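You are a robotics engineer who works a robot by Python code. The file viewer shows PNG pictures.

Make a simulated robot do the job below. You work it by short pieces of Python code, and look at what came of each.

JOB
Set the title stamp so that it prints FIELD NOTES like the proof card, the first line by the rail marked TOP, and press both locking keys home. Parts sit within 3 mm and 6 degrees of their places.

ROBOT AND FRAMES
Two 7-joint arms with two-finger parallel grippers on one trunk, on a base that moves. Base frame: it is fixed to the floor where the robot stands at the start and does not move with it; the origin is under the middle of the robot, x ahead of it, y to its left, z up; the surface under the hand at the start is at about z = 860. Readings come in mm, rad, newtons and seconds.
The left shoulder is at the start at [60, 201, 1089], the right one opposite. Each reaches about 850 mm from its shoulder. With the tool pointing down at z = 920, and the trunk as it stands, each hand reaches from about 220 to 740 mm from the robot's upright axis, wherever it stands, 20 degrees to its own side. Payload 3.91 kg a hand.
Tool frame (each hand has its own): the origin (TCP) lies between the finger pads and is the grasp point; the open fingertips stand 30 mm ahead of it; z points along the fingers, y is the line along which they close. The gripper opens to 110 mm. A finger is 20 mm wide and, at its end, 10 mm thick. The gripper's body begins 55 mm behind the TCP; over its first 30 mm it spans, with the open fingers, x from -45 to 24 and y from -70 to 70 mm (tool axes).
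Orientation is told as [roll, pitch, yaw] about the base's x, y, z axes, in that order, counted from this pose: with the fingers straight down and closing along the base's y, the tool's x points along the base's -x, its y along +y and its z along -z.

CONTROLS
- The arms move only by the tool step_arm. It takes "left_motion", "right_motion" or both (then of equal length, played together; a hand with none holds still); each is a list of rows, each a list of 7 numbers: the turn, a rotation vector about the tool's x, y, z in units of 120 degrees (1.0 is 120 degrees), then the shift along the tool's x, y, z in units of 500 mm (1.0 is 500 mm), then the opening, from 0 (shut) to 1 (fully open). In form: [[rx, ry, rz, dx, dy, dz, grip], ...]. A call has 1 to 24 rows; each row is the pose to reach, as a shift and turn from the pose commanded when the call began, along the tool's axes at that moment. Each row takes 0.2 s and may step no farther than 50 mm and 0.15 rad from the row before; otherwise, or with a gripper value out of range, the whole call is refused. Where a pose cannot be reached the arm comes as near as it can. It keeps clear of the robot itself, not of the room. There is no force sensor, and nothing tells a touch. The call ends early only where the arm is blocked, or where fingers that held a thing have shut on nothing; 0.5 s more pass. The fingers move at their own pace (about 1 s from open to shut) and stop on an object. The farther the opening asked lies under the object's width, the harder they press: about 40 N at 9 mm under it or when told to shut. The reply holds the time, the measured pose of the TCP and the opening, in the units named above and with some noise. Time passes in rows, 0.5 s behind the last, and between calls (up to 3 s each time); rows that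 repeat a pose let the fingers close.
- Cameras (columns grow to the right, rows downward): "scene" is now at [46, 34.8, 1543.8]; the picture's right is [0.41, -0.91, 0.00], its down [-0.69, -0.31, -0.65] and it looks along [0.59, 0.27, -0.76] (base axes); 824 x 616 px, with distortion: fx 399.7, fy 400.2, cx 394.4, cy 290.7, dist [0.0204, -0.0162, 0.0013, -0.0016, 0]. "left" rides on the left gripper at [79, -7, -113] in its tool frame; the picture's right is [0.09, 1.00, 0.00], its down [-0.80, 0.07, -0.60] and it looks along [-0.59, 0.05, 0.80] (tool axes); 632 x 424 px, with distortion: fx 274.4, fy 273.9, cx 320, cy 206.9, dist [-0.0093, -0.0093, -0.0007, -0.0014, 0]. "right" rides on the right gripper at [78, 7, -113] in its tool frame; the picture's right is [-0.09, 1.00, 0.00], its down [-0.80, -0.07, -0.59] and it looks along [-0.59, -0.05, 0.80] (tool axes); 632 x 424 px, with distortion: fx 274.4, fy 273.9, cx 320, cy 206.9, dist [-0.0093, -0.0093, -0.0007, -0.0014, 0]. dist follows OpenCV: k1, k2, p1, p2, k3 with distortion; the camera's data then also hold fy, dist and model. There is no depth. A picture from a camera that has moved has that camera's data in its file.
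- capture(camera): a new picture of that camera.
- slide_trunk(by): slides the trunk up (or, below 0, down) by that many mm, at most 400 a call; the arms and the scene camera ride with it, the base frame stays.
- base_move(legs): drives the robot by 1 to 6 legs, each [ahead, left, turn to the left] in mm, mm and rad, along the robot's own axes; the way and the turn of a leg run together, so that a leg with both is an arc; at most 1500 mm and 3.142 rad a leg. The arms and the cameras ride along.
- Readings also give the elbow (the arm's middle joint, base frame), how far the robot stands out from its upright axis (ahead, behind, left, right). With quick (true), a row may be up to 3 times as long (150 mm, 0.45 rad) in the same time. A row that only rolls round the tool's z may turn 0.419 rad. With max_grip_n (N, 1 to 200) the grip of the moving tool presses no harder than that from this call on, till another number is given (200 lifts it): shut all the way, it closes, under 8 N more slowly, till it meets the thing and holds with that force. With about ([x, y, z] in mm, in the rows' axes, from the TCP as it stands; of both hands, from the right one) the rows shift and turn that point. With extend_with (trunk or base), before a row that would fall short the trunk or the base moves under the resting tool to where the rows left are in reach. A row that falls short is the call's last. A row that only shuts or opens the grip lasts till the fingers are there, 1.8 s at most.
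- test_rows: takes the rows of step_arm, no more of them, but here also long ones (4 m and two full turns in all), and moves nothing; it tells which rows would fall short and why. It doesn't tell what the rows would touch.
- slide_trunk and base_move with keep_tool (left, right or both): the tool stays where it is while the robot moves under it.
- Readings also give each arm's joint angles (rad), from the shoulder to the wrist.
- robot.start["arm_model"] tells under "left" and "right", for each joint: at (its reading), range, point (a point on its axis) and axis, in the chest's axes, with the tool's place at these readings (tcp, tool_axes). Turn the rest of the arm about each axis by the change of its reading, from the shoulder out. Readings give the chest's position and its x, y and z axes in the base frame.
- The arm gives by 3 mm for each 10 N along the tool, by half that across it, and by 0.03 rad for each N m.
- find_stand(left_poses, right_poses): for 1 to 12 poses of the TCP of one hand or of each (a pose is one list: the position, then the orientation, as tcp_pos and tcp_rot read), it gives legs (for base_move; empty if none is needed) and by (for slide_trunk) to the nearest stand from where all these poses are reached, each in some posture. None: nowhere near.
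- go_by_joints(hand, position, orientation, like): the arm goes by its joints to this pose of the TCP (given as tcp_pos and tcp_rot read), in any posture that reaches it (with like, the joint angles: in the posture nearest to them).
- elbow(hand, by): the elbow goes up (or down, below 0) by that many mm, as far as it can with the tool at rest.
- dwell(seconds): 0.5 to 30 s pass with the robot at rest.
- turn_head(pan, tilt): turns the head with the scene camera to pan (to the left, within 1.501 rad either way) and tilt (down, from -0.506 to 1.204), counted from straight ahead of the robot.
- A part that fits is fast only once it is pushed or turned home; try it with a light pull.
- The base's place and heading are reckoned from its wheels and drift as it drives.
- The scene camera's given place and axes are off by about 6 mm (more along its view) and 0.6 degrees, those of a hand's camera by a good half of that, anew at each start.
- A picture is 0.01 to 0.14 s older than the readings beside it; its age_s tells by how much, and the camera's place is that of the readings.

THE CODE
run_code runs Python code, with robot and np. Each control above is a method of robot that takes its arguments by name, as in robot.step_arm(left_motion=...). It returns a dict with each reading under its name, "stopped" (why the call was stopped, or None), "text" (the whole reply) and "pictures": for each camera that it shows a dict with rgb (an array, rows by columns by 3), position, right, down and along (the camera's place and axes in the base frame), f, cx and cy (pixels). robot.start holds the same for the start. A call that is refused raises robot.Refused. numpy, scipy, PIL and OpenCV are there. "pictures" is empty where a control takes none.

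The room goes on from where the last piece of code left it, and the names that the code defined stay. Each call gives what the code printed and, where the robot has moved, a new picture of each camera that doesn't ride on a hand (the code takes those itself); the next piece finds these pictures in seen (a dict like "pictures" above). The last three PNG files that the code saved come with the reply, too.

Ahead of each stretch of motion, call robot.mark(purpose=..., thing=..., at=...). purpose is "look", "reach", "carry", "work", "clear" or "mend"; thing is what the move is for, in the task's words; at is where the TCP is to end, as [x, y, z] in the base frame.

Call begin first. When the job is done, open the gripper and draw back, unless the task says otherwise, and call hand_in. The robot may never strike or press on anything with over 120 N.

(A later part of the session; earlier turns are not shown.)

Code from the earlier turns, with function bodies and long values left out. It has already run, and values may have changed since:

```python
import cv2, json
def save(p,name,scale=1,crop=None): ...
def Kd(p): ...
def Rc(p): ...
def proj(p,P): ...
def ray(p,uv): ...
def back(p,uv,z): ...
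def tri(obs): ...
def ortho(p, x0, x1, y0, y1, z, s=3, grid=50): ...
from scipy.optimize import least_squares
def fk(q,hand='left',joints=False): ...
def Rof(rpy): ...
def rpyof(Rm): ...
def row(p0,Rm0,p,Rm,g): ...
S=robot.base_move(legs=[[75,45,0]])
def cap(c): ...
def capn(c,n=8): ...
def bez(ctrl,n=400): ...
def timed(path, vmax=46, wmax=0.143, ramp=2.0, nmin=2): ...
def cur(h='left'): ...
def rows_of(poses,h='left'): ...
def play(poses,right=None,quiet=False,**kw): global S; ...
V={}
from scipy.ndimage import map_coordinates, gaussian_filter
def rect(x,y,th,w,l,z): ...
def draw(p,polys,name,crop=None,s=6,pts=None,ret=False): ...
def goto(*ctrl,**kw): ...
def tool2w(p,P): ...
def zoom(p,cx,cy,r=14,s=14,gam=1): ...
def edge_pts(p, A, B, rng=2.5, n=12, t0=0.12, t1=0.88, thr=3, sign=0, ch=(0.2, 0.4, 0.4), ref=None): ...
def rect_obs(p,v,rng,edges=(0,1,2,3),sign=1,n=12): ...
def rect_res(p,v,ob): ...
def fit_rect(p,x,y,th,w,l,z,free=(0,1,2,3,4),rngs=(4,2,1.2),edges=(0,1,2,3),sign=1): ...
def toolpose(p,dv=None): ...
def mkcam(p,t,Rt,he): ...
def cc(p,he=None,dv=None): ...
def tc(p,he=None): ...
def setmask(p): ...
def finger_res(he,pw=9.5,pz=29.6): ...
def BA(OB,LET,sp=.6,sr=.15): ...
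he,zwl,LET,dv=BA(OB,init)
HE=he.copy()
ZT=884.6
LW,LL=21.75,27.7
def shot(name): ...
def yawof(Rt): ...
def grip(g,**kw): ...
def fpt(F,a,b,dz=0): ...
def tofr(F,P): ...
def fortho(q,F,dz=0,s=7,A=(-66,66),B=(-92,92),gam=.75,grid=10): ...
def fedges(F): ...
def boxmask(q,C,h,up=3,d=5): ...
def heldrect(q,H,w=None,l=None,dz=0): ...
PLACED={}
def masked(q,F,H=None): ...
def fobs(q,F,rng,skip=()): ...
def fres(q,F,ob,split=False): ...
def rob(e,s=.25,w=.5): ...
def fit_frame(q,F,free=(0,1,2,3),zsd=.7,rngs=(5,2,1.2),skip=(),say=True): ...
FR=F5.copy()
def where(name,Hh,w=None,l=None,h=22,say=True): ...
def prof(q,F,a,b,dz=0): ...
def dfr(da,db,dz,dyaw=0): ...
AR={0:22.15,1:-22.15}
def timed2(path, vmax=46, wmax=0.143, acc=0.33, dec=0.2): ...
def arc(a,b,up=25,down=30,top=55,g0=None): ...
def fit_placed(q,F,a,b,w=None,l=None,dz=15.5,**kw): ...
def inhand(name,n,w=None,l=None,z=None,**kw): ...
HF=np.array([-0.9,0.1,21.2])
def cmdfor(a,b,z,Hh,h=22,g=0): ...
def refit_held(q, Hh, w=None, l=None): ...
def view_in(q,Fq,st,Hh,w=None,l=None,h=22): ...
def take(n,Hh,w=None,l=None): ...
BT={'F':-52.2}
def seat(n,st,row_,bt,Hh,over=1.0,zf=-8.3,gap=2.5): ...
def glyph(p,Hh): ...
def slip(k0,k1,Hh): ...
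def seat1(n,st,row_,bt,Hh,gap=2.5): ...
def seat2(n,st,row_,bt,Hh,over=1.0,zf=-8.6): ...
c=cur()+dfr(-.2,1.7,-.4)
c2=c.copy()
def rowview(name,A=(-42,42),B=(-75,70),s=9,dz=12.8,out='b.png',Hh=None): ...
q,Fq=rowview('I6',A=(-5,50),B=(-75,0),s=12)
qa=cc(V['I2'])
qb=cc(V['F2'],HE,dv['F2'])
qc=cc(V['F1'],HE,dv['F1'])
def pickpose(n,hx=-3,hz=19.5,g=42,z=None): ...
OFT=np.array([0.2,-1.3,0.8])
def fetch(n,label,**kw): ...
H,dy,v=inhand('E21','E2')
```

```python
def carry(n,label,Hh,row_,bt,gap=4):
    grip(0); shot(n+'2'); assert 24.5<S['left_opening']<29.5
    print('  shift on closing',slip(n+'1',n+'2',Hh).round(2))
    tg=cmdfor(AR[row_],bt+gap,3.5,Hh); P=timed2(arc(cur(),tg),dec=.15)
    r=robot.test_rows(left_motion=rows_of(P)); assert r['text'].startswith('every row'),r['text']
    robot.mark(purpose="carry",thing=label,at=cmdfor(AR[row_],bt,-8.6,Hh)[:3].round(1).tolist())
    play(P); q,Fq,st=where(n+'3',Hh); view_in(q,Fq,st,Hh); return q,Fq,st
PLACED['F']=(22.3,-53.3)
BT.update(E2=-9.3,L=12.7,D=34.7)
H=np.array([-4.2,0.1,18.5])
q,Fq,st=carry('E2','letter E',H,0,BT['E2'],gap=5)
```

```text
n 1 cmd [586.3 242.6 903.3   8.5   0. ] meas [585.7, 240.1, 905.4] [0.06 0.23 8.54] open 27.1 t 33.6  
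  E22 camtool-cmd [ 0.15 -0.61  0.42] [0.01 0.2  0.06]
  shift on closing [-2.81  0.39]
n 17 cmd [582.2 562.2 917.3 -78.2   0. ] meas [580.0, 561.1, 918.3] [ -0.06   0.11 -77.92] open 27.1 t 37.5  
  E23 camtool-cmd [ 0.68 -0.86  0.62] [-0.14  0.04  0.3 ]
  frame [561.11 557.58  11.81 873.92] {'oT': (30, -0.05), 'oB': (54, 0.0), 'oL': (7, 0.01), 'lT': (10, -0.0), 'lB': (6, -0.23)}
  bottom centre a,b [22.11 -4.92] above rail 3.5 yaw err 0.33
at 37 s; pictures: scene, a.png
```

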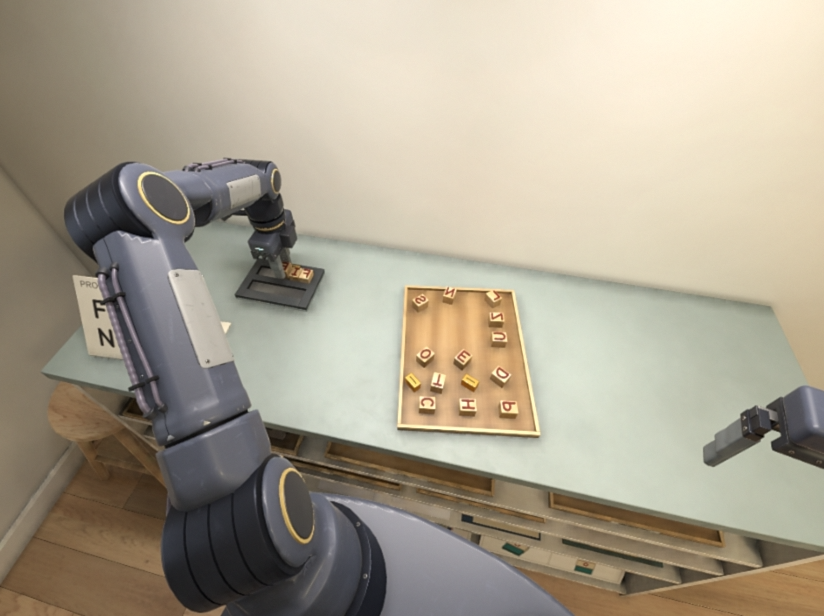

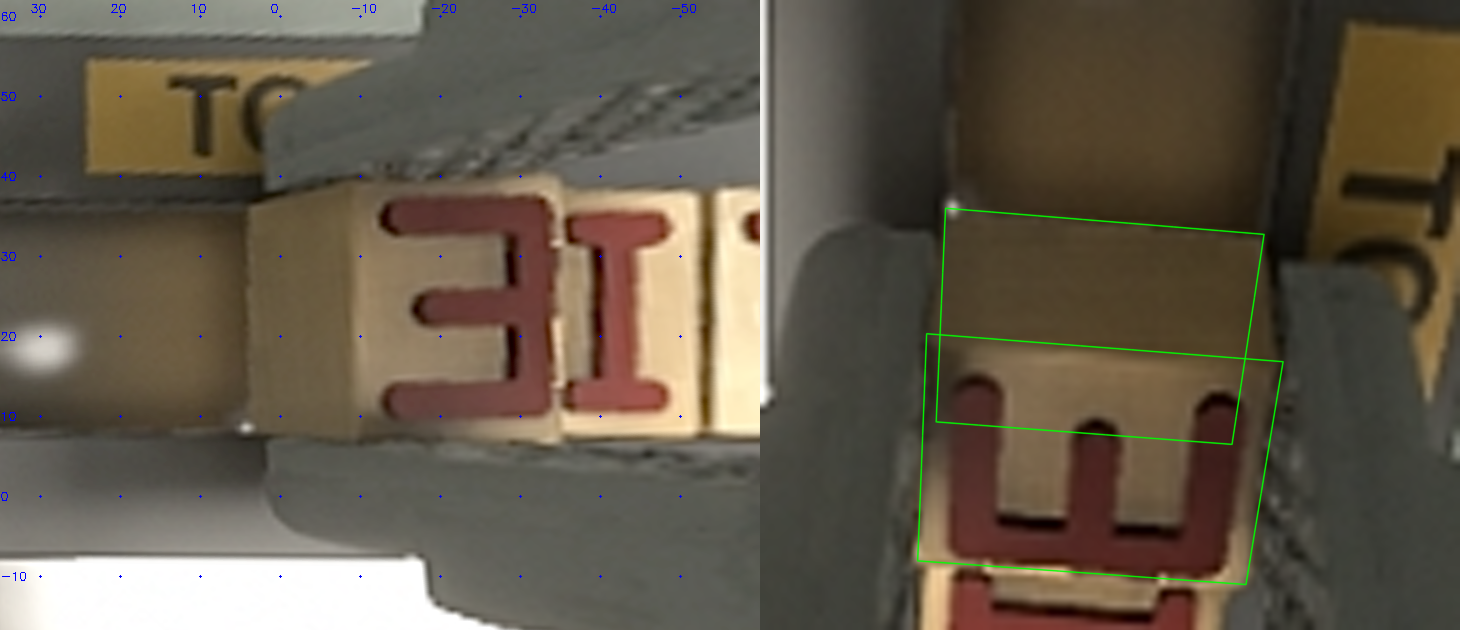

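```python
def valley_pts(p,A,B,rng,n):
    t=np.linspace(.15,.85,n); P=A+(B-A)*t[:,None]; uv=proj(p,P); d=proj(p,P+(B-A)*1e-3)-uv; d/=np.linalg.norm(d,axis=1)[:,None]+1e-12
    nn=np.c_[-d[:,1],d[:,0]]; s=np.arange(-rng-2.5,rng+2.51,.1); out=[]; Hh,W=p['rgb'].shape[:2]
    for i in range(n):
        if not(4<uv[i,0]<W-5 and 4<uv[i,1]<Hh-5) or p['mask'][int(uv[i,1]+.5),int(uv[i,0]+.5)]: continue
        g=(uv[i]+s[None,:,None]*nn[i]+np.linspace(-2,2,7)[:,None,None]*d[i]).astype(np.float32)
        pr_=cv2.remap(p['fl'],g[...,0],g[...,1],cv2.INTER_CUBIC).mean((0,2)); v=gaussian_filter(pr_,12)-gaussian_filter(pr_,4)
        k=np.argmax(v[25:-25])+25
        if v[k]>1.5 and 25<k<len(s)-26: out.append((t[i],uv[i]+s[k]*nn[i],nn[i]))
    return out
# 13: label centre b, 14: label height
def fedges(F):
    CL,CW,PT,OL,OW,D,l0,l1,lh,lb,lz=F[4:15]; E={}
    g=(.3,.4,.3); y=(.7,.3,-1.)
    def add(n,a0,b0,a1,b1,ra,rb,sign,ch,dz=0): E[n]=(fpt(F,a0,b0,dz),fpt(F,a1,b1,dz),fpt(F,ra,rb,dz),sign,ch)
    add('oT',OW/2,OL/2,OW/2,-OL/2,0,0,-1,g); add('oB',-OW/2,OL/2,-OW/2,-OL/2,0,0,-1,g)
    add('oL',OW/2,OL/2,-OW/2,OL/2,0,0,-1,g); add('oR',OW/2,-OL/2,-OW/2,-OL/2,0,0,-1,g)
    lc=(l0+l1)/2
    add('lT',l1,lb+lh,l1,lb-lh,lc,0,1,y,lz); add('lB',l0,lb+lh,l0,lb-lh,lc,0,1,y,lz); add('lL',l0,lb+lh,l1,lb+lh,lc,0,1,y,lz); add('lR',l0,lb-lh,l1,lb-lh,lc,0,1,y,lz)
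    for sn,sg in (('L',1),('R',-1)):
        for i,(a0,a1) in enumerate(((37,57),(-7,7),(-57,-37))): add('s%s%d'%(sn,i),a0,sg*CL/2,a1,sg*CL/2,0,0,None,None)
    return E
def fobs(q,F,rng,skip=()):
    ob={}
    for n,(A,B,ref,sg,ch) in fedges(F).items():
        if n in skip: continue
        if sg is None: o=valley_pts(q,A,B,rng,7)
        else: o=edge_pts(q,A,B,rng,n=max(6,int(np.linalg.norm(B-A)/3)),t0=.06 if n[0]=='o' else .15,t1=.94 if n[0]=='o' else .85,sign=sg,ch=ch,ref=ref)
        if len(o)>2: ob[n]=[np.array([x[k] for x in o]) for k in range(3)]
    return ob
FR=np.r_[FR[:13],0,0.1]
HI=np.array([1.52,.1,20.2])
HV={'F5':HF,'F6':HF,'F8':HF,'F11':HF,'I3':HI,'I5':HI,'E23':H}
QS={};FS={};OS={}
for k,Hh in HV.items():
    q=masked(cc(V[k]),FR,Hh); F=fit_frame(q,FR); QS[k]=q; FS[k]=F; OS[k]=fobs(q,F,2.)
def frameBA():
    ks=list(QS); gi=[4,7,8,10,11,12,13,14]
    def un(x):
        F=FR.copy(); F[:4]=x[:4]; F[gi]=x[4:12]; return F,x[12:14],dict(zip(ks,x[14:].reshape(-1,6)))
    def res(x):
        F,tl,d=un(x)
        return np.concatenate([rob(fres(cc(V[k],HE,d[k]+np.r_[0,0,0,tl,0]),F,OS[k])) for k in ks]+[d[k]/np.r_[.8,.8,.6,.06,.06,.06] for k in ks]+[[F[13]/.2,(F[14]-.1)/.2],tl/.3])
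    r=least_squares(res,np.r_[FR[:4],FR[gi],0,0,np.concatenate([np.r_[FR[:2]-FS[k][:2],FR[3]-FS[k][3],0,0,0] for k in ks])])
    F,tl,d=un(r.x); print(F,tl,np.sqrt(np.diag(np.linalg.inv(r.jac.T@r.jac)))[:14])
    for k in ks: print(k,d[k].round(2),{n:round(float(np.median(e)),2) for n,e in fres(cc(V[k],HE,d[k]+np.r_[0,0,0,tl,0]),F,OS[k],True).items()})
    return F,tl,d
F2,tl,dF=frameBA()
save(fortho(cc(V['E23'],HE,dF['E23']+np.r_[0,0,0,tl,0]),F2),'b.png')
```

```text
frame [559.85 557.3   11.69 874.06] {'oT': (38, -0.01), 'oB': (54, -0.02), 'oL': (5, 0.74), 'lT': (16, -0.02), 'lB': (16, -0.01), 'lL': (6, -0.32), 'lR': (3, 0.2), 'sL0': (7, -0.07), 'sL1': (7, 0.12), 'sL2': (7, 0.02), 'sR2': (7, -0.08)}
  frame [559.65 556.12  11.75 874.17] {'oT': (36, -0.06), 'oB': (37, 0.0), 'oR': (8, 0.13), 'lT': (16, -0.09), 'lB': (16, -0.3), 'lL': (6, 0.19), 'lR': (6, 0.05), 'sR2': (7, -0.09)}
  frame [561.91 555.19  11.77 873.75] {'oT': (34, -0.13), 'oB': (36, -0.01), 'oR': (9, -0.04), 'lT': (16, -0.05), 'lB': (16, -0.29), 'lL': (6, 0.21), 'lR': (6, 0.12), 'sR2': (7, -0.2)}
  frame [559.92 556.75  11.84 873.93] {'oT': (33, -0.16), 'oB': (36, -0.02), 'oR': (9, 0.09), 'lT': (16, -0.05), 'lB': (16, -0.33), 'lL': (6, 0.19), 'lR': (6, 0.07), 'sR2': (7, -0.09)}
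  frame [560.69 557.19  11.7  873.96] {'oT': (34, -0.07), 'oB': (45, 0.0), 'oR': (7, -0.07), 'lT': (16, -0.11), 'lB': (16, -0.23), 'lL': (6, 0.04), 'sR2': (7, -0.09)}
  frame [560.76 556.07  11.72 873.8 ] {'oT': (32, -0.05), 'oB': (44, 0.01), 'oR': (7, -0.09), 'lT': (16, -0.07), 'lB': (16, -0.29), 'lL': (6, 0.04), 'sR2': (7, -0.2)}
  frame [561.17 557.28  11.81 873.95] {'oT': (29, -0.07), 'oB': (54, -0.02), 'oL': (6, 0.82), 'lT': (10, -0.04), 'lB': (6, -0.19), 'lL': (6, -0.72), 'sL0': (7, -0.08), 'sL1': (7, 0.11), 'sL2': (7, 0.0), 'sR2': (7, -0.31)}
[560.643 556.019  11.69  872.716 128.463  29.2    44.1   164.379 116.186
   9.2    40.688  54.899  25.197  -0.06    0.161] [-0.212 -0.12 ] [0.376 0.538 0.035 1.343 1.028 1.319 0.93  0.33  0.442 0.208 0.115 0.188
 0.074 0.178]
F5 [ 0.49 -0.08  0.25 -0.01 -0.    0.  ] {'oT': 0.04, 'oB': -0.0, 'oL': 0.26, 'lT': 0.05, 'lB': 0.13, 'lL': 0.01, 'lR': -0.09, 'sL0': -0.09, 'sL1': 0.0, 'sL2': -0.1, 'sR2': 0.27}
F6 [ 0.95  0.19 -0.19  0.   -0.01  0.01] {'oT': 0.03, 'oB': 0.01, 'oR': -0.04, 'lT': -0.06, 'lB': -0.03, 'lL': 0.01, 'lR': 0.02, 'sR2': -0.06}
F8 [-1.26  1.07  0.17  0.    0.01 -0.  ] {'oT': 0.0, 'oB': -0.01, 'oR': -0.2, 'lT': -0.01, 'lB': -0.0, 'lL': 0.02, 'lR': 0.06, 'sR2': -0.09}
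F11 [ 0.68 -0.55 -0.03  0.   -0.01 -0.03] {'oT': -0.02, 'oB': -0.01, 'oR': -0.03, 'lT': 0.01, 'lB': -0.04, 'lL': 0.07, 'lR': -0.03, 'sR2': -0.14}
I3 [-0.08 -0.68 -0.08 -0.01 -0.    0.03] {'oT': 0.01, 'oB': 0.03, 'oR': -0.23, 'lT': -0.01, 'lB': -0.01, 'lL': 0.0, 'sR2': -0.04}
I5 [-0.12  0.34  0.01  0.01 -0.    0.02] {'oT': -0.02, 'oB': 0.02, 'oR': -0.25, 'lT': 0.01, 'lB': -0.03, 'lL': -0.02, 'sR2': -0.15}
E23 [-0.65 -0.29 -0.13 -0.01  0.   -0.03] {'oT': -0.04, 'oB': -0.01, 'oL': 0.37, 'lT': 0.07, 'lB': 0.01, 'lL': -0.13, 'sL0': 0.01, 'sL1': 0.04, 'sL2': -0.16, 'sR2': -0.04}
at 37 s; pictures: b.png
```

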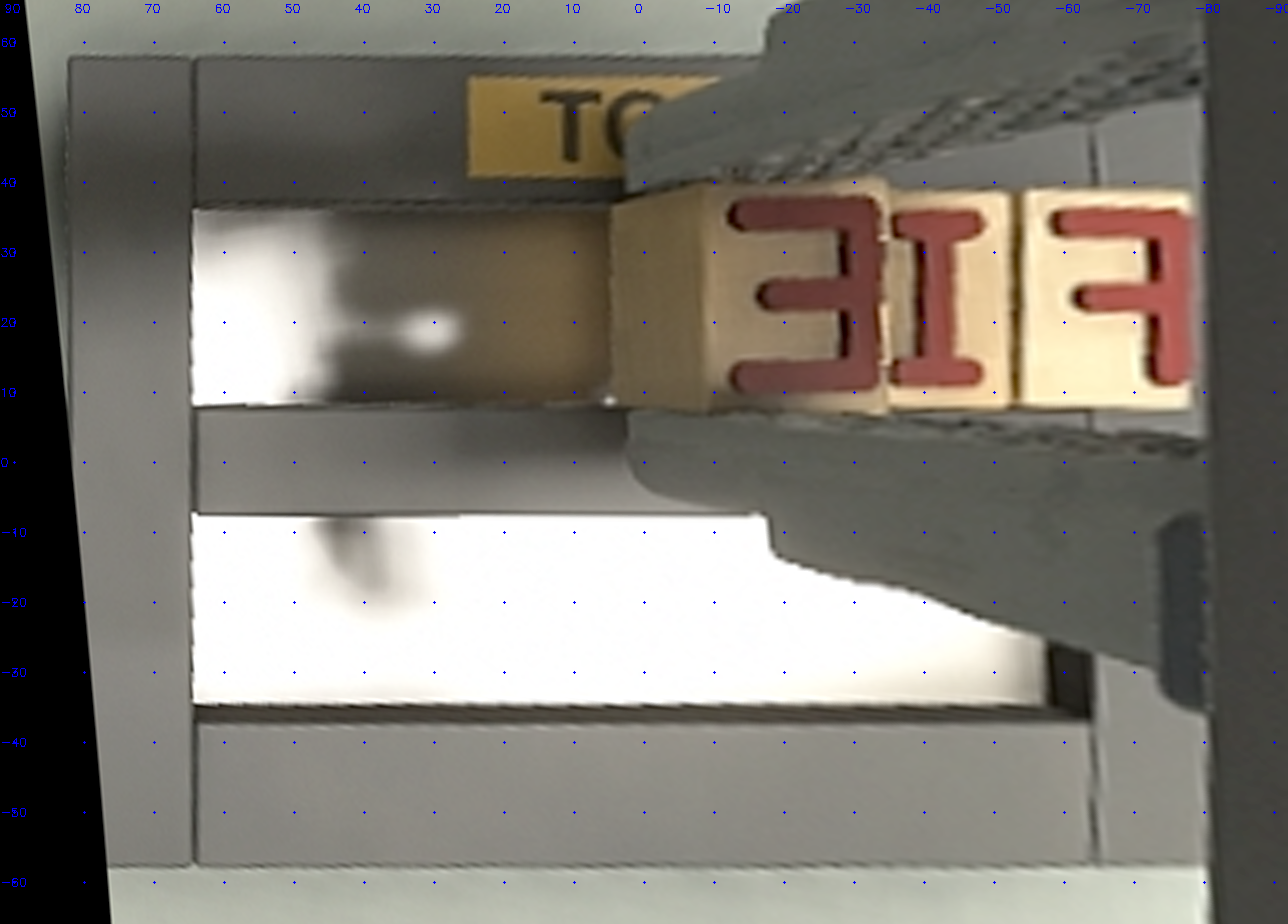

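```python
sc=164/F2[7]; FRold=FR.copy(); FR=F2.copy(); FR[[4,7,8,10,11,12]]*=sc; FR[3]=873.05; FR[1]+=0.15; FR[2]=11.72
TL=np.r_[0,0,0,tl,0]
def cf(p): return cc(p,HE,TL)
def state(p,Hh,w=None,l=None,h=22,say=False):
    q=masked(cf(p),FR,Hh); F=fit_frame(q,FR,say=say,skip=('oL',)); C=heldrect(q,Hh,w,l,dz=h); ab=tofr(F,C).mean(0); zz=C[:,2].mean()-F[3]; dy=yawof(q['Rt'])+90-F[2]
    return q,F,np.r_[ab,zz,dy]
def where(name,Hh,w=None,l=None,h=22,say=True):
    q,F,s_=state(shot(name),Hh,w,l,h,say); print('  bottom centre a,b,z,yaw',s_.round(2)); return q,F,s_
for k,Hh in (('F8',HF),('F9',HF),('F10',HF),('F11',HF),('I3',HI),('I4',HI),('I5',HI),('I6',HI),('E23',H)):
    q,F,s_=state(V[k],Hh); print(k,s_.round(2),(V[k]['cmd'][:3]-fpt(FR,s_[0]-Hh[1],s_[1]-Hh[0],s_[2]+Hh[2]+22)).round(2))
q,F,s_=state(V['I6'],HI); q=cf(V['I6'])
for n,(a,b) in PLACED.items():
    r,v,uv=fit_placed(q,F,a,b,dz=13.5,rngs=(1.5,1.2,1)); print(n,r)
save(fortho(q,F,dz=13.5,s=12,A=(-5,50),B=(-75,0),grid=5),'a.png')
q,F,s_=state(V['E23'],H)
for a0 in (36.6,7.5,-7.5,-36.6):
    a=np.arange(a0-2.4,a0+3.61,.3); print(a0,prof(q,F,a,np.arange(8,30,.3)).mean((1,2)).round(0))
```

```text
F8 [ 23.55 -50.92   2.48  -0.14] [ 0.37  1.48 -0.95]
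F9 [ 23.11 -51.16   0.48  -0.12] [-0.52  1.54 -0.34]
F10 [ 21.95 -51.85  -3.59  -0.16] [-0.36  2.27 -0.28]
F11 [ 22.   -51.72  -5.44  -0.12] [ 0.    1.29 -0.83]
I3 [ 22.38 -25.06   3.63   0.29] [-0.03  0.53  0.13]
I4 [ 22.13 -27.81  -2.34  -0.23] [ 0.02  0.84 -0.25]
I5 [ 22.73 -29.1   -7.5   -0.07] [-0.11 -1.17 -0.58]
I6 [ 22.   -29.58  -9.12  -0.13] [-0.04  1.08  0.64]
E23 [22.21 -3.92  4.25  0.41] [-0.03  1.3  -0.5 ]
F [ 22.511 -53.626  -0.983  22.074  28.047]
I [ 22.491 -29.712  -0.187  21.786  27.671]
36.6 [36. 34. 33. 31. 31. 32. 36. 38. 35. 29. 26. 28. 32. 34. 34. 34. 34. 34.
 33. 32. 33.]
7.5 [50. 50. 50. 50. 50. 50. 48. 44. 41. 40. 42. 42. 40. 37. 36. 37. 38. 39.
 39. 41. 42.]
-7.5 [255. 255. 255. 255. 259. 256. 244. 200. 128.  79.  92. 113. 112. 109.
 108. 106. 105. 103. 102. 100.  98.]
-36.6 [117. 117. 122. 128. 119.  92.  61.  44.  41.  44.  47.  45.  38.  38.
  71. 139. 211. 252. 259. 255. 253.]
at 37 s; pictures: a.png
```

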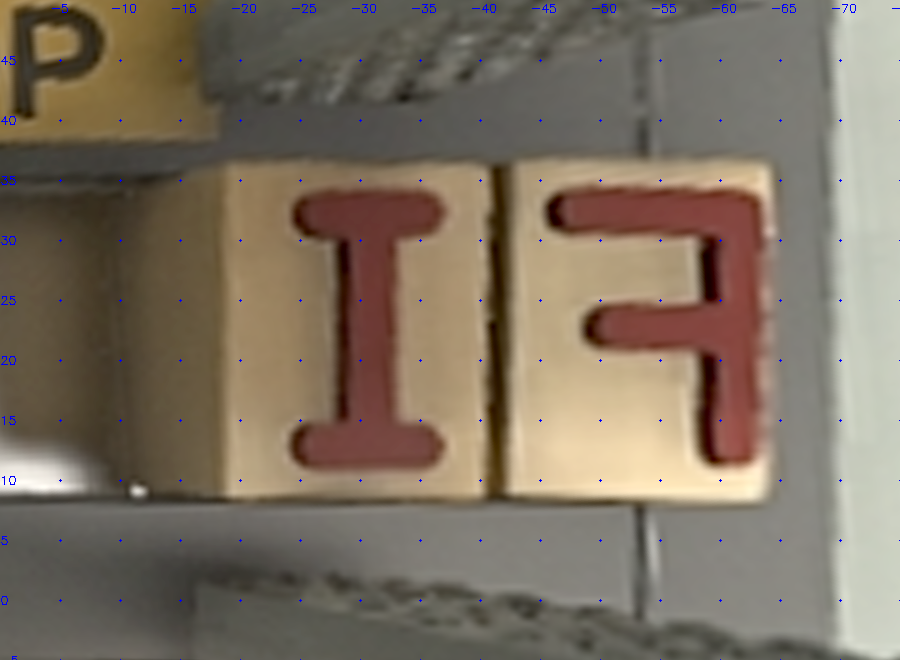

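```python
DC=np.array([-0.05,1.3,-0.4]); AR={0:22.3,1:-22.3}; YAW=-78.3
BT.update(F=-53.1,I=-31.1,E2=-9.1,L=12.9,D=34.9)
def relocate(p,names,edges=None):
    # camera pose from letters whose places are known
    d=np.zeros(6)
    for rng in (5,2,1.2):
        q=cc(p,HE,d); ob={n:rect_obs(q,np.r_[LET[n],LW,LL,ZT],rng) for n in names}; ob={n:o for n,o in ob.items() if len(o[0])>5}
        d=least_squares(lambda d:np.r_[np.concatenate([rob(rect_res(cc(p,HE,d),np.r_[LET[n],LW,LL,ZT],o),max(.25,rng/5)) for n,o in ob.items()]),d/np.r_[1,1,.7,.1,.1,.1]],d).x
    print('  reloc',d.round(2)); return cc(p,HE,d)
qI=relocate(V['I2'],['E1','D','T','S']); qF=relocate(V['F2'],['E1','D','I','S','N','F']); qF3=relocate(V['F3'],['E1','D','I','S','N'])
def orthoR(q,x,y,th,z,s=14,A=(-19,19),B=(-34,34)):
    return fortho(q,np.array([x,y,th,z]),s=s,A=A,B=B,grid=5,gam=.9)
save(np.vstack([orthoR(q_,500,98.5,-10,ZT,A=(-13,16)) for q_ in (qI,qF,qF3)]),'a.png')
for q_ in (qI,qF,qF3): print(tofr(np.array([500,98.5,-10]),q_['position']),q_['position'][2]-ZT)
```

```text
reloc [ 1.99 -0.02  0.47 -0.16 -0.15 -0.06]
  reloc [-0.65  0.26  0.24 -0.03  0.02 -0.05]
  reloc [ 0.68  0.19 -0.59 -0.06  0.01 -0.05]
[ -4.238 145.047] 132.15442922842578
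[ 55.51  112.092] 161.9229737912143
[ 54.425 115.951] 132.3530486266842
at 37 s; pictures: a.png
```

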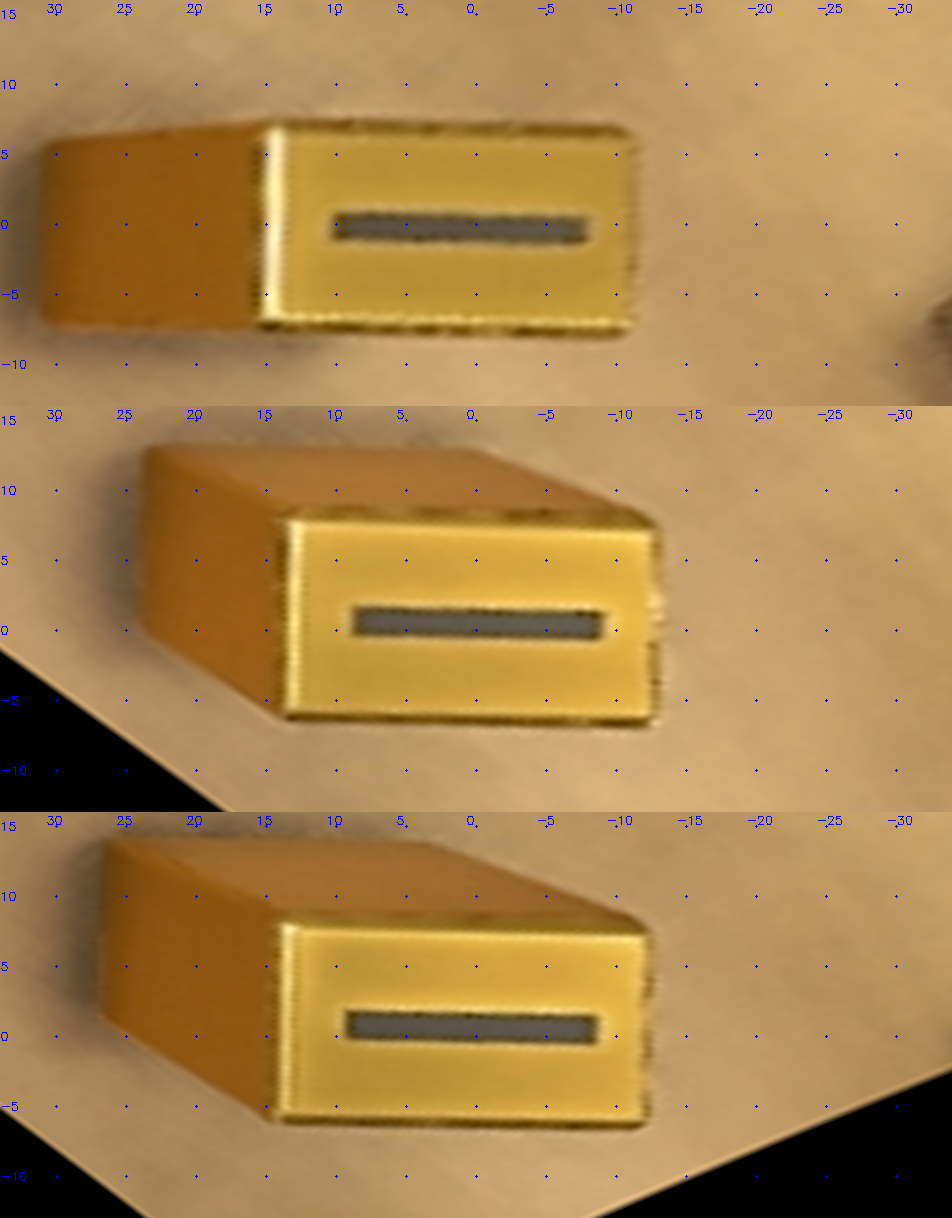

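```python
BT.update(E2=-8.6,L=13.5,D=35.6)
q,Fq,st=state(V['E23'],H)
q,Fq,st=seat1('E2',st,0,BT['E2'],H,gap=2.8)
q,Fq,st=seat2('E2',st,0,BT['E2'],H,over=.3,zf=-8.1)
save(fortho(q,Fq,dz=13.5,s=12,A=(-5,50),B=(-75,20),grid=5),'b.png')
```

```text
n 4 cmd [582.7 560.4 909.6 -78.2   0. ] meas [580.4, 559.8, 909.9] [ -0.06   0.11 -77.92] open 27.1 t 38.7  
  E24 camtool-cmd [-1.62 -0.33  0.42] [-0.18  0.08  0.2 ]
  frame [559.26 556.44  11.67 873.88] {'oT': (28, -0.01), 'oB': (51, 0.01), 'lT': (9, 0.12), 'lB': (4, -0.09), 'lL': (6, 0.0), 'sL0': (7, -0.01), 'sL1': (7, 0.0), 'sL2': (7, -0.08), 'sR2': (7, 0.12)}
  bottom centre a,b,z,yaw [22.12 -5.15 -4.4   0.38]
  slip [-0.28 -0.33]
n 3 cmd [583.5 556.8 905.9 -78.2   0. ] meas [582.2, 557.1, 906.1] [ -0.06   0.11 -77.92] open 27.1 t 39.7  
  E25 camtool-cmd [-0.61  0.37  0.16] [-0.02  0.06  0.22]
  frame [560.05 556.5   11.64 872.91] {'oT': (28, -0.0), 'oB': (51, -0.01), 'lT': (10, 0.04), 'lB': (5, -0.03), 'lL': (6, -0.15), 'sL0': (7, 0.1), 'sL1': (7, 0.0), 'sL2': (7, 0.01), 'sR2': (7, 0.21)}
  bottom centre a,b,z,yaw [22.68 -8.32 -7.38  0.43]
  slip [-0.03  0.02]
at 40 s; pictures: scene, a.png, b.png
```

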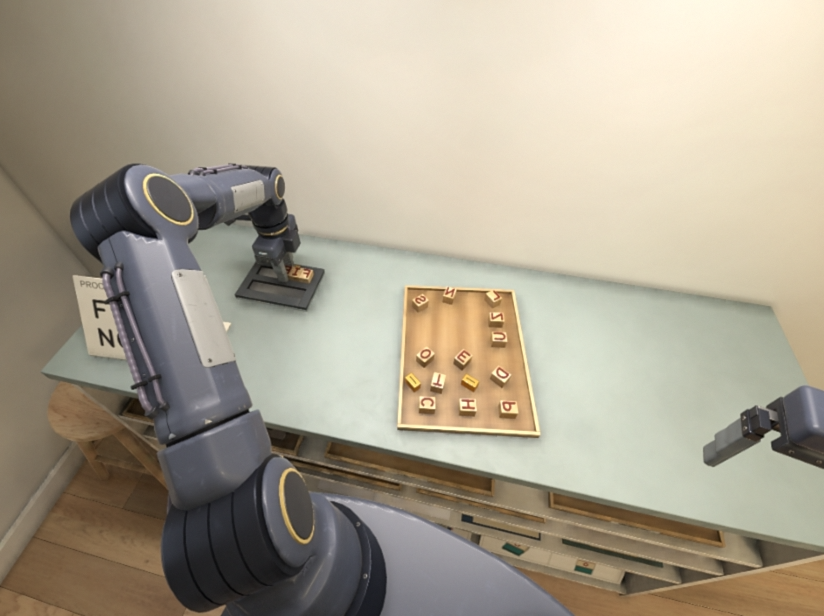

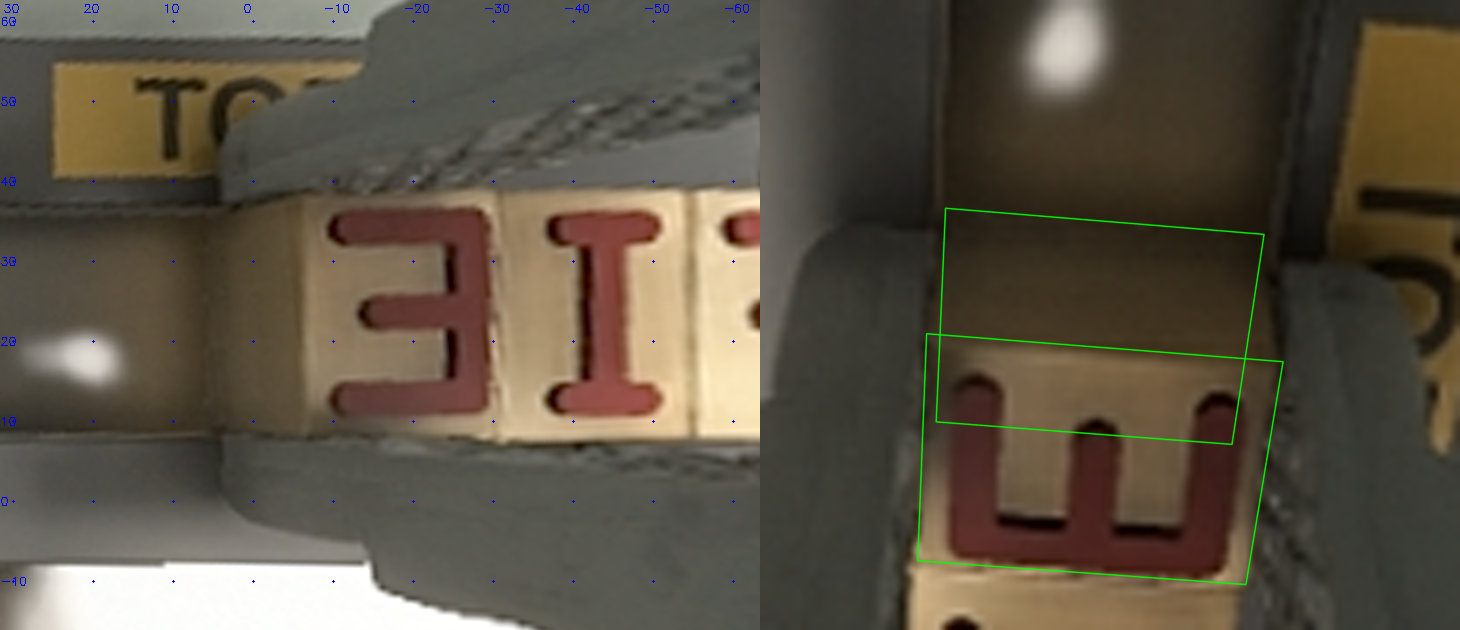

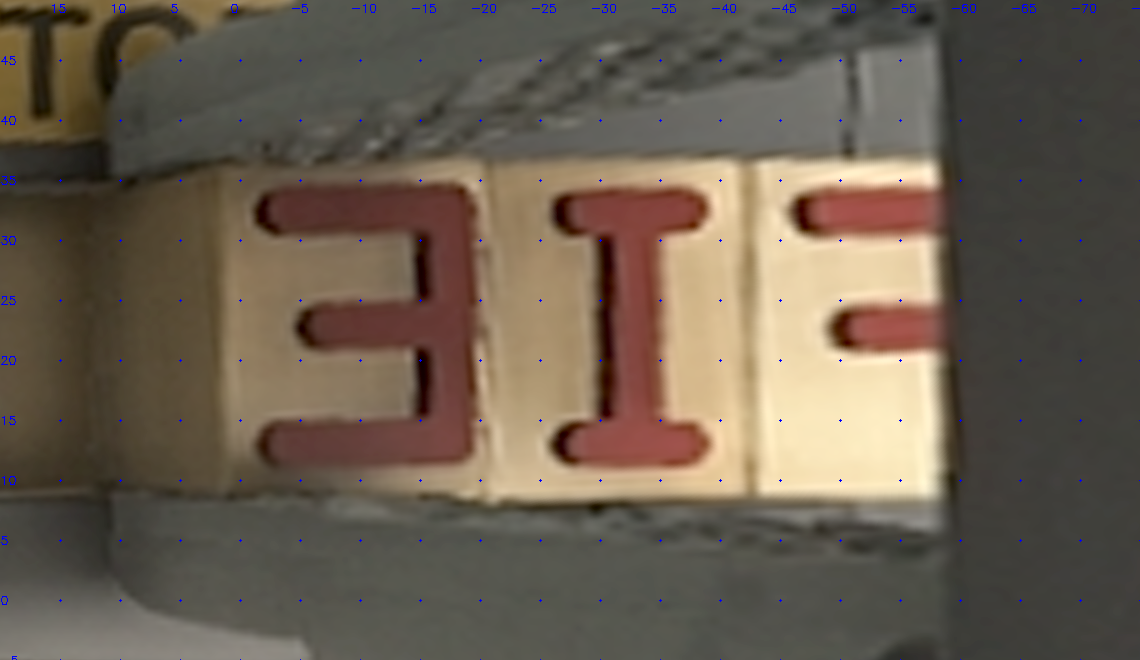

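```python
def release(n,label,row_):
    robot.mark(purpose="clear",thing=label,at=(cur()[:3]+[0,0,25]).round(1).tolist())
    grip(42); PLACED[n]=(AR[row_],BT[n])
    p=shot(n+'6'); q=cf(p); Fq=fit_frame(masked(q,FR),FR,skip=('oL',),say=False); print('  frame',Fq[:4].round(2))
    save(fortho(q,Fq,dz=13.5,s=9,A=(-45,45),B=(-75,75),grid=5),'b.png')
release('E2','letter E',0)
fetch('L','letter L')
H,dy,v=inhand('L1','L')
```

```text
n 1 cmd [583.5 556.8 905.9 -78.2  42. ] meas [582.3, 557.1, 906.0] [ -0.17   0.11 -77.92] open 42.2 t 40.2  
  E26 camtool-cmd [-0.56  0.49  0.08] [-0.09  0.04  0.21]
  frame [560.05 556.56  11.65 872.89]
16
n 16 cmd [706.1 115.3 903.3 -35.5  42. ] meas [705.5, 114.1, 903.2] [ -0.11   0.11 -35.7 ] open 42.2 t 43.7  
  L1 camtool-cmd [ 0.97 -1.03 -0.79] [-0.13  0.12 -0.29]
  fit [708.83 114.37  54.21  22.31  27.7  884.6 ] 0.09 in tool [-1.47  1.13 17.91] yaw 0.01
at 44 s; pictures: scene, b.png, g.png
```

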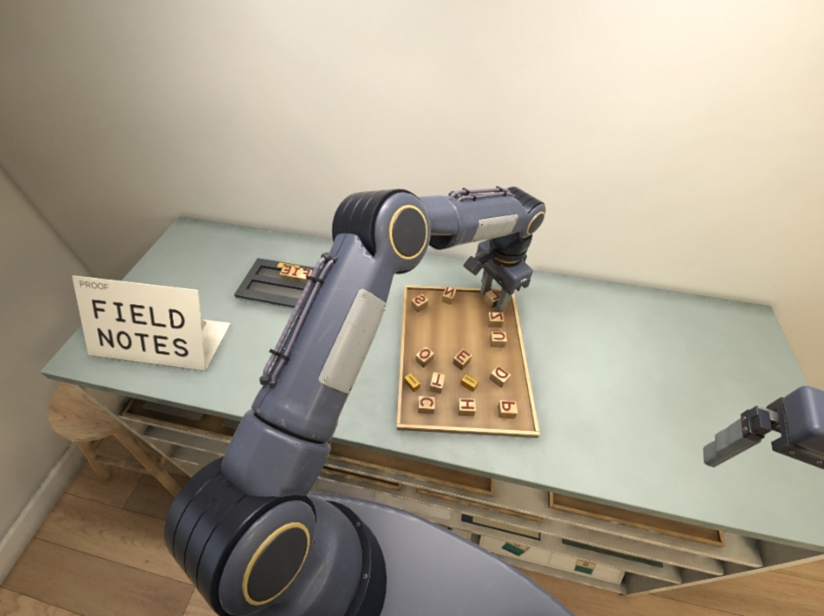

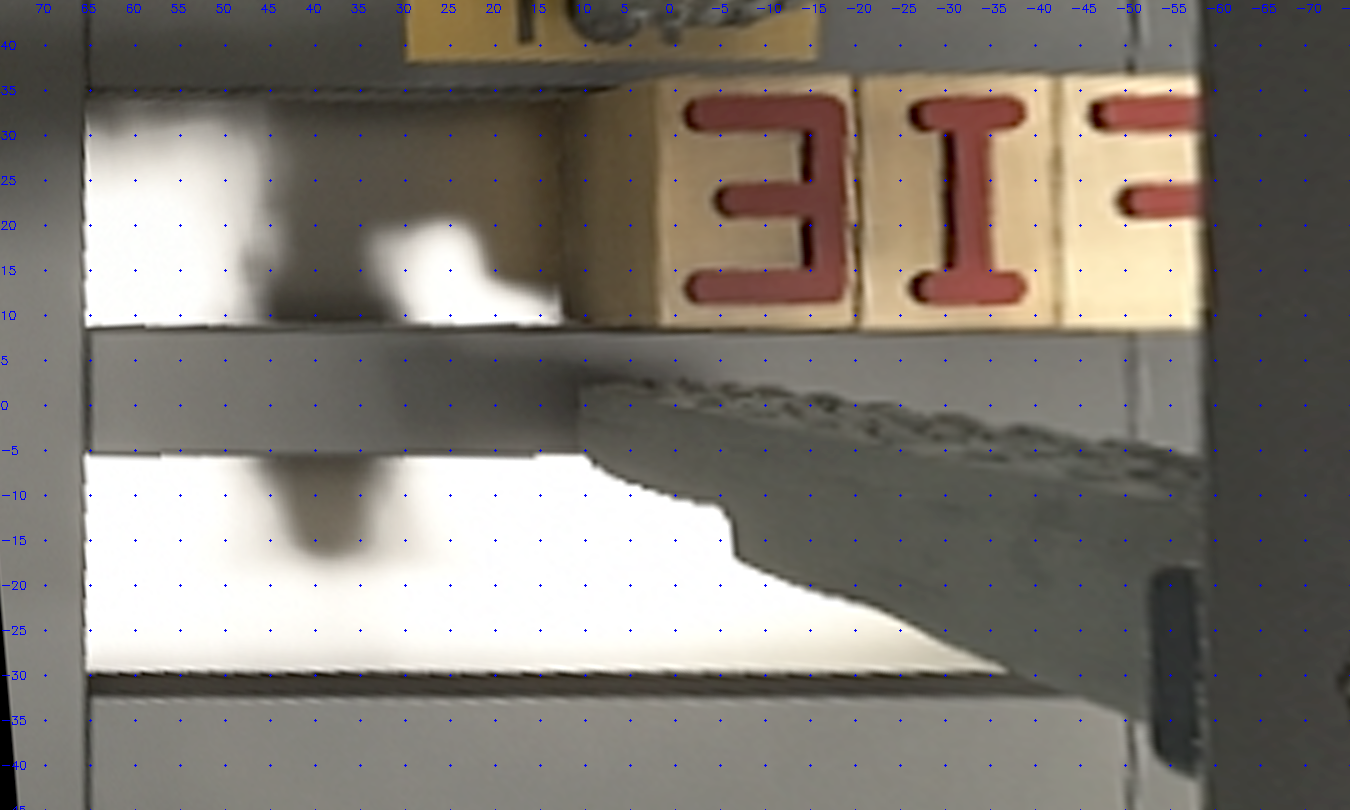

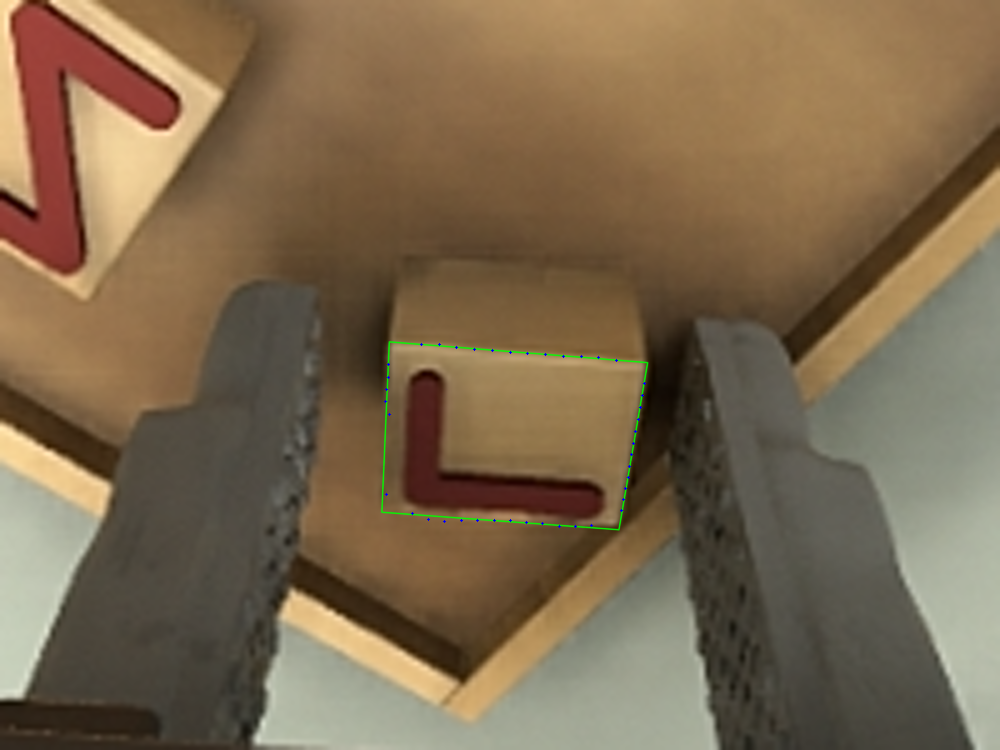

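```python
H=np.array([-1.4,0.1,17.9]); YAW=-78.5
q,Fq,st=carry('L','letter L',H,0,BT['L'],gap=4)
```

```text
n 1 cmd [706.1 115.3 903.3 -35.5   0. ] meas [705.9, 114.6, 903.1] [ -0.11   0.34 -35.41] open 26.9 t 44.9  
  L2 camtool-cmd [ 2.52 -1.5  -0.3 ] [-0.2   0.28  0.1 ]
  shift on closing [-1.55  0.81]
n 17 cmd [578.5 580.5 916.  -78.5   0. ] meas [575.9, 580.3, 917.6] [ -0.17  -0.11 -78.15] open 26.9 t 49.4  
  L3 camtool-cmd [-1.35 -1.35 -0.26] [-0.19 -0.16  0.32]
  frame [559.64 554.97  11.66 872.73] {'oT': (22, -0.01), 'oB': (46, 0.0), 'sL0': (7, -0.01), 'sL1': (7, -0.0), 'sL2': (7, -0.0)}
  bottom centre a,b,z,yaw [22.05 18.46  3.17  0.16]
at 49 s; pictures: scene, a.png
```

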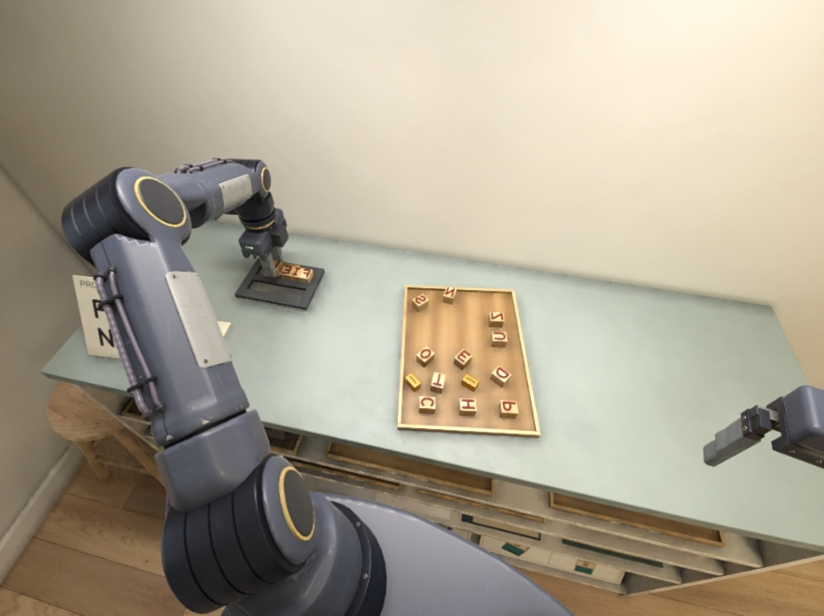

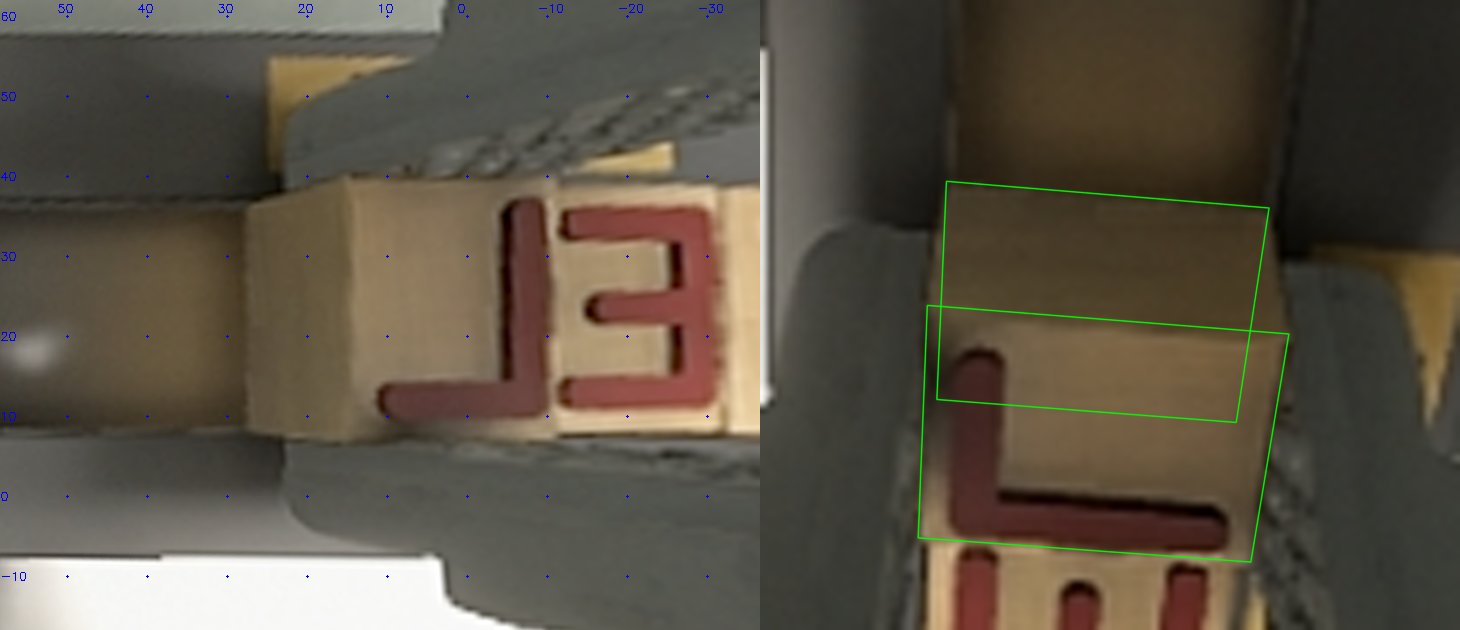

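```python
BT.update(L=13.3,D=35.4)
def seat(n,st,row_,Hh,over=.3):
    q,Fq,st=seat1(n,st,row_,BT[n],Hh,gap=2.5)
    q,Fq,st=seat2(n,st,row_,BT[n],Hh,over=over,zf=-8.1)
    save(fortho(q,Fq,dz=13.5,s=9,A=(-45,45),B=(-75,75),grid=5),'a.png'); return q,Fq,st
q,Fq,st=seat('L',st,0,H)
```

```text
n 4 cmd [579.3 577.9 909.4 -78.5   0. ] meas [577.4, 577.4, 911.0] [ -0.17  -0.11 -78.15] open 26.9 t 50.6  
  L4 camtool-cmd [ 0.28 -1.51  0.06] [-0.16 -0.11  0.31]
  frame [561.1  556.08  11.61 872.96] {'oT': (22, -0.03), 'oB': (45, -0.03), 'lL': (5, -0.13), 'sL0': (7, 0.1), 'sL1': (7, 0.0), 'sL2': (7, 0.0)}
  bottom centre a,b,z,yaw [22.22 14.56 -3.41  0.2 ]
  slip [-0.27 -0.21]
n 3 cmd [579.6 576.4 904.7 -78.5   0. ] meas [577.4, 574.7, 906.9] [  0.    -0.06 -78.27] open 26.9 t 51.5  
  L5 camtool-cmd [-0.09 -0.56  0.64] [ 0.16 -0.    0.03]
  frame [560.61 556.48  11.47 872.34] {'oT': (22, 0.01), 'oB': (44, -0.02), 'sL0': (7, 0.01), 'sL1': (7, -0.0), 'sL2': (7, -0.01)}
  bottom centre a,b,z,yaw [22.68 13.65 -6.91  0.06]
  slip [0.59 0.36]
at 52 s; pictures: scene, a.png
```

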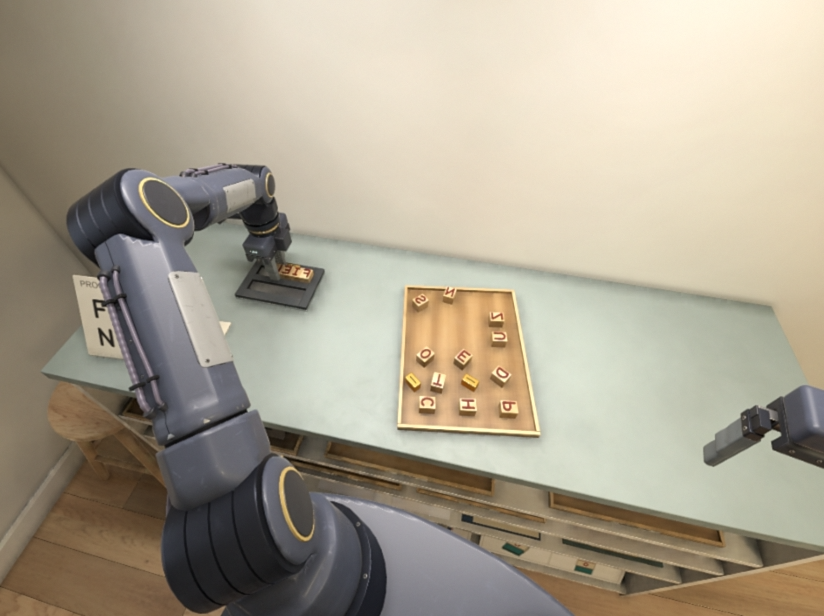

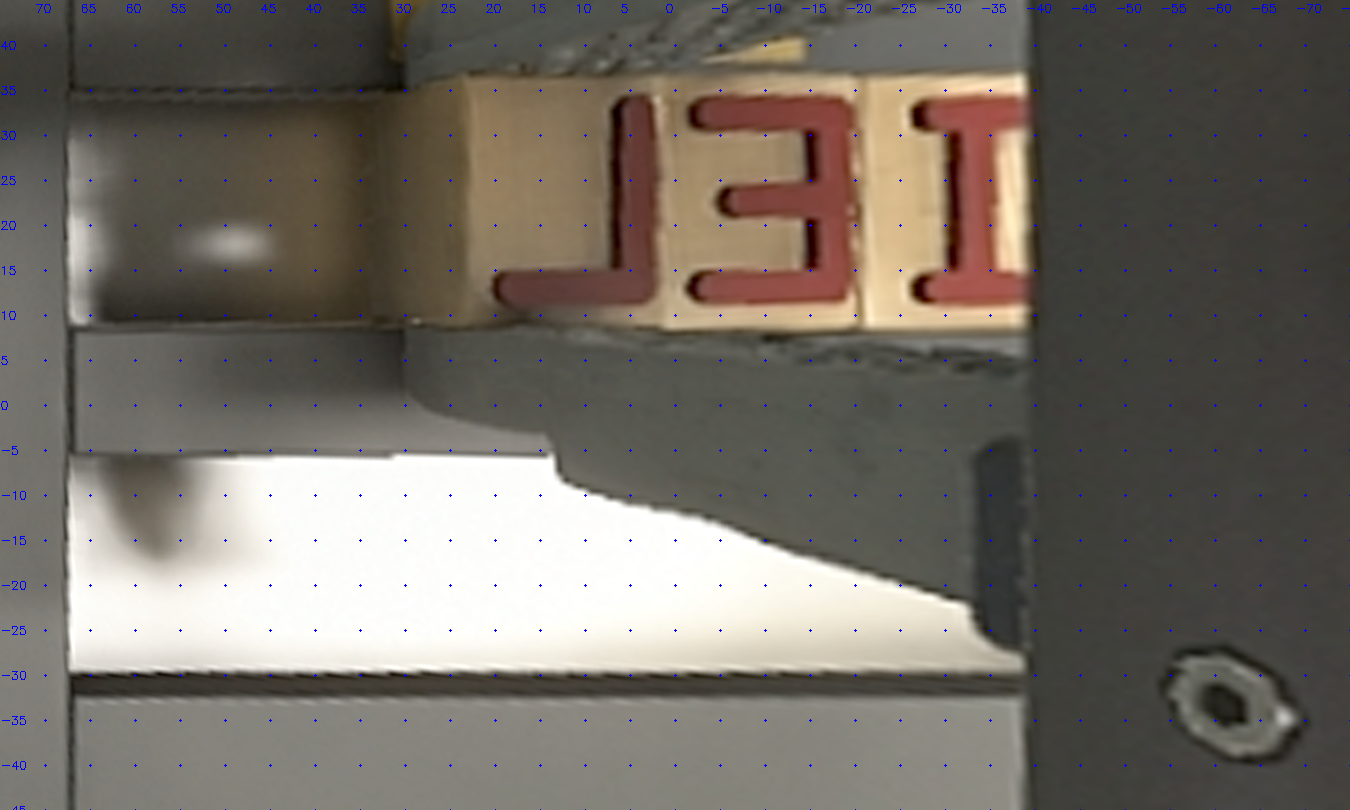

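```python
def release(n,label,row_,st):
    c=cur(); dz=min(0,-8.2-st[2]); rows=[]
    if dz<-.9: c=c+dfr(0,0,dz); rows.append(c.copy())
    robot.mark(purpose="clear",thing=label,at=(c[:3]+[0,0,25]).round(1).tolist())
    c=c.copy(); c[4]=42; rows.append(c); play(np.array(rows)); PLACED[n]=(AR[row_],BT[n])
    p=shot(n+'6'); q=cf(p); Fq=fit_frame(masked(q,FR),FR,skip=('oL',),say=False); print('  frame',Fq[:4].round(2))
    save(fortho(q,Fq,dz=13.5,s=9,A=(-45,45),B=(-75,75),grid=5),'b.png')
release('L','letter L',0,st)
OFT=np.array([0.3,-1.6,0.0])
fetch('D','letter D')
H,dy,v=inhand('D1','D')
```

```text
n 2 cmd [579.6 576.4 903.4 -78.5  42. ] meas [577.7, 574.4, 906.9] [  0.    -0.06 -78.55] open 41.4 t 52.4  
  L6 camtool-cmd [-0.61 -1.    3.85] [ 0.09 -0.09 -0.06]
  frame [559.79 556.21  11.7  874.24]
17
n 17 cmd [530.5  52.4 904.1 -19.4  42. ] meas [529.1, 52.4, 904.4] [  0.     0.23 -19.31] open 42.1 t 56.9  
  D1 camtool-cmd [-1.11  0.2  -1.93] [-0.03  0.09  0.01]
  fit [532.83  52.65  70.64  22.24  26.93 884.6 ] 0.14 in tool [-3.28  1.16 17.57] yaw -0.02
at 57 s; pictures: scene, b.png, g.png
```

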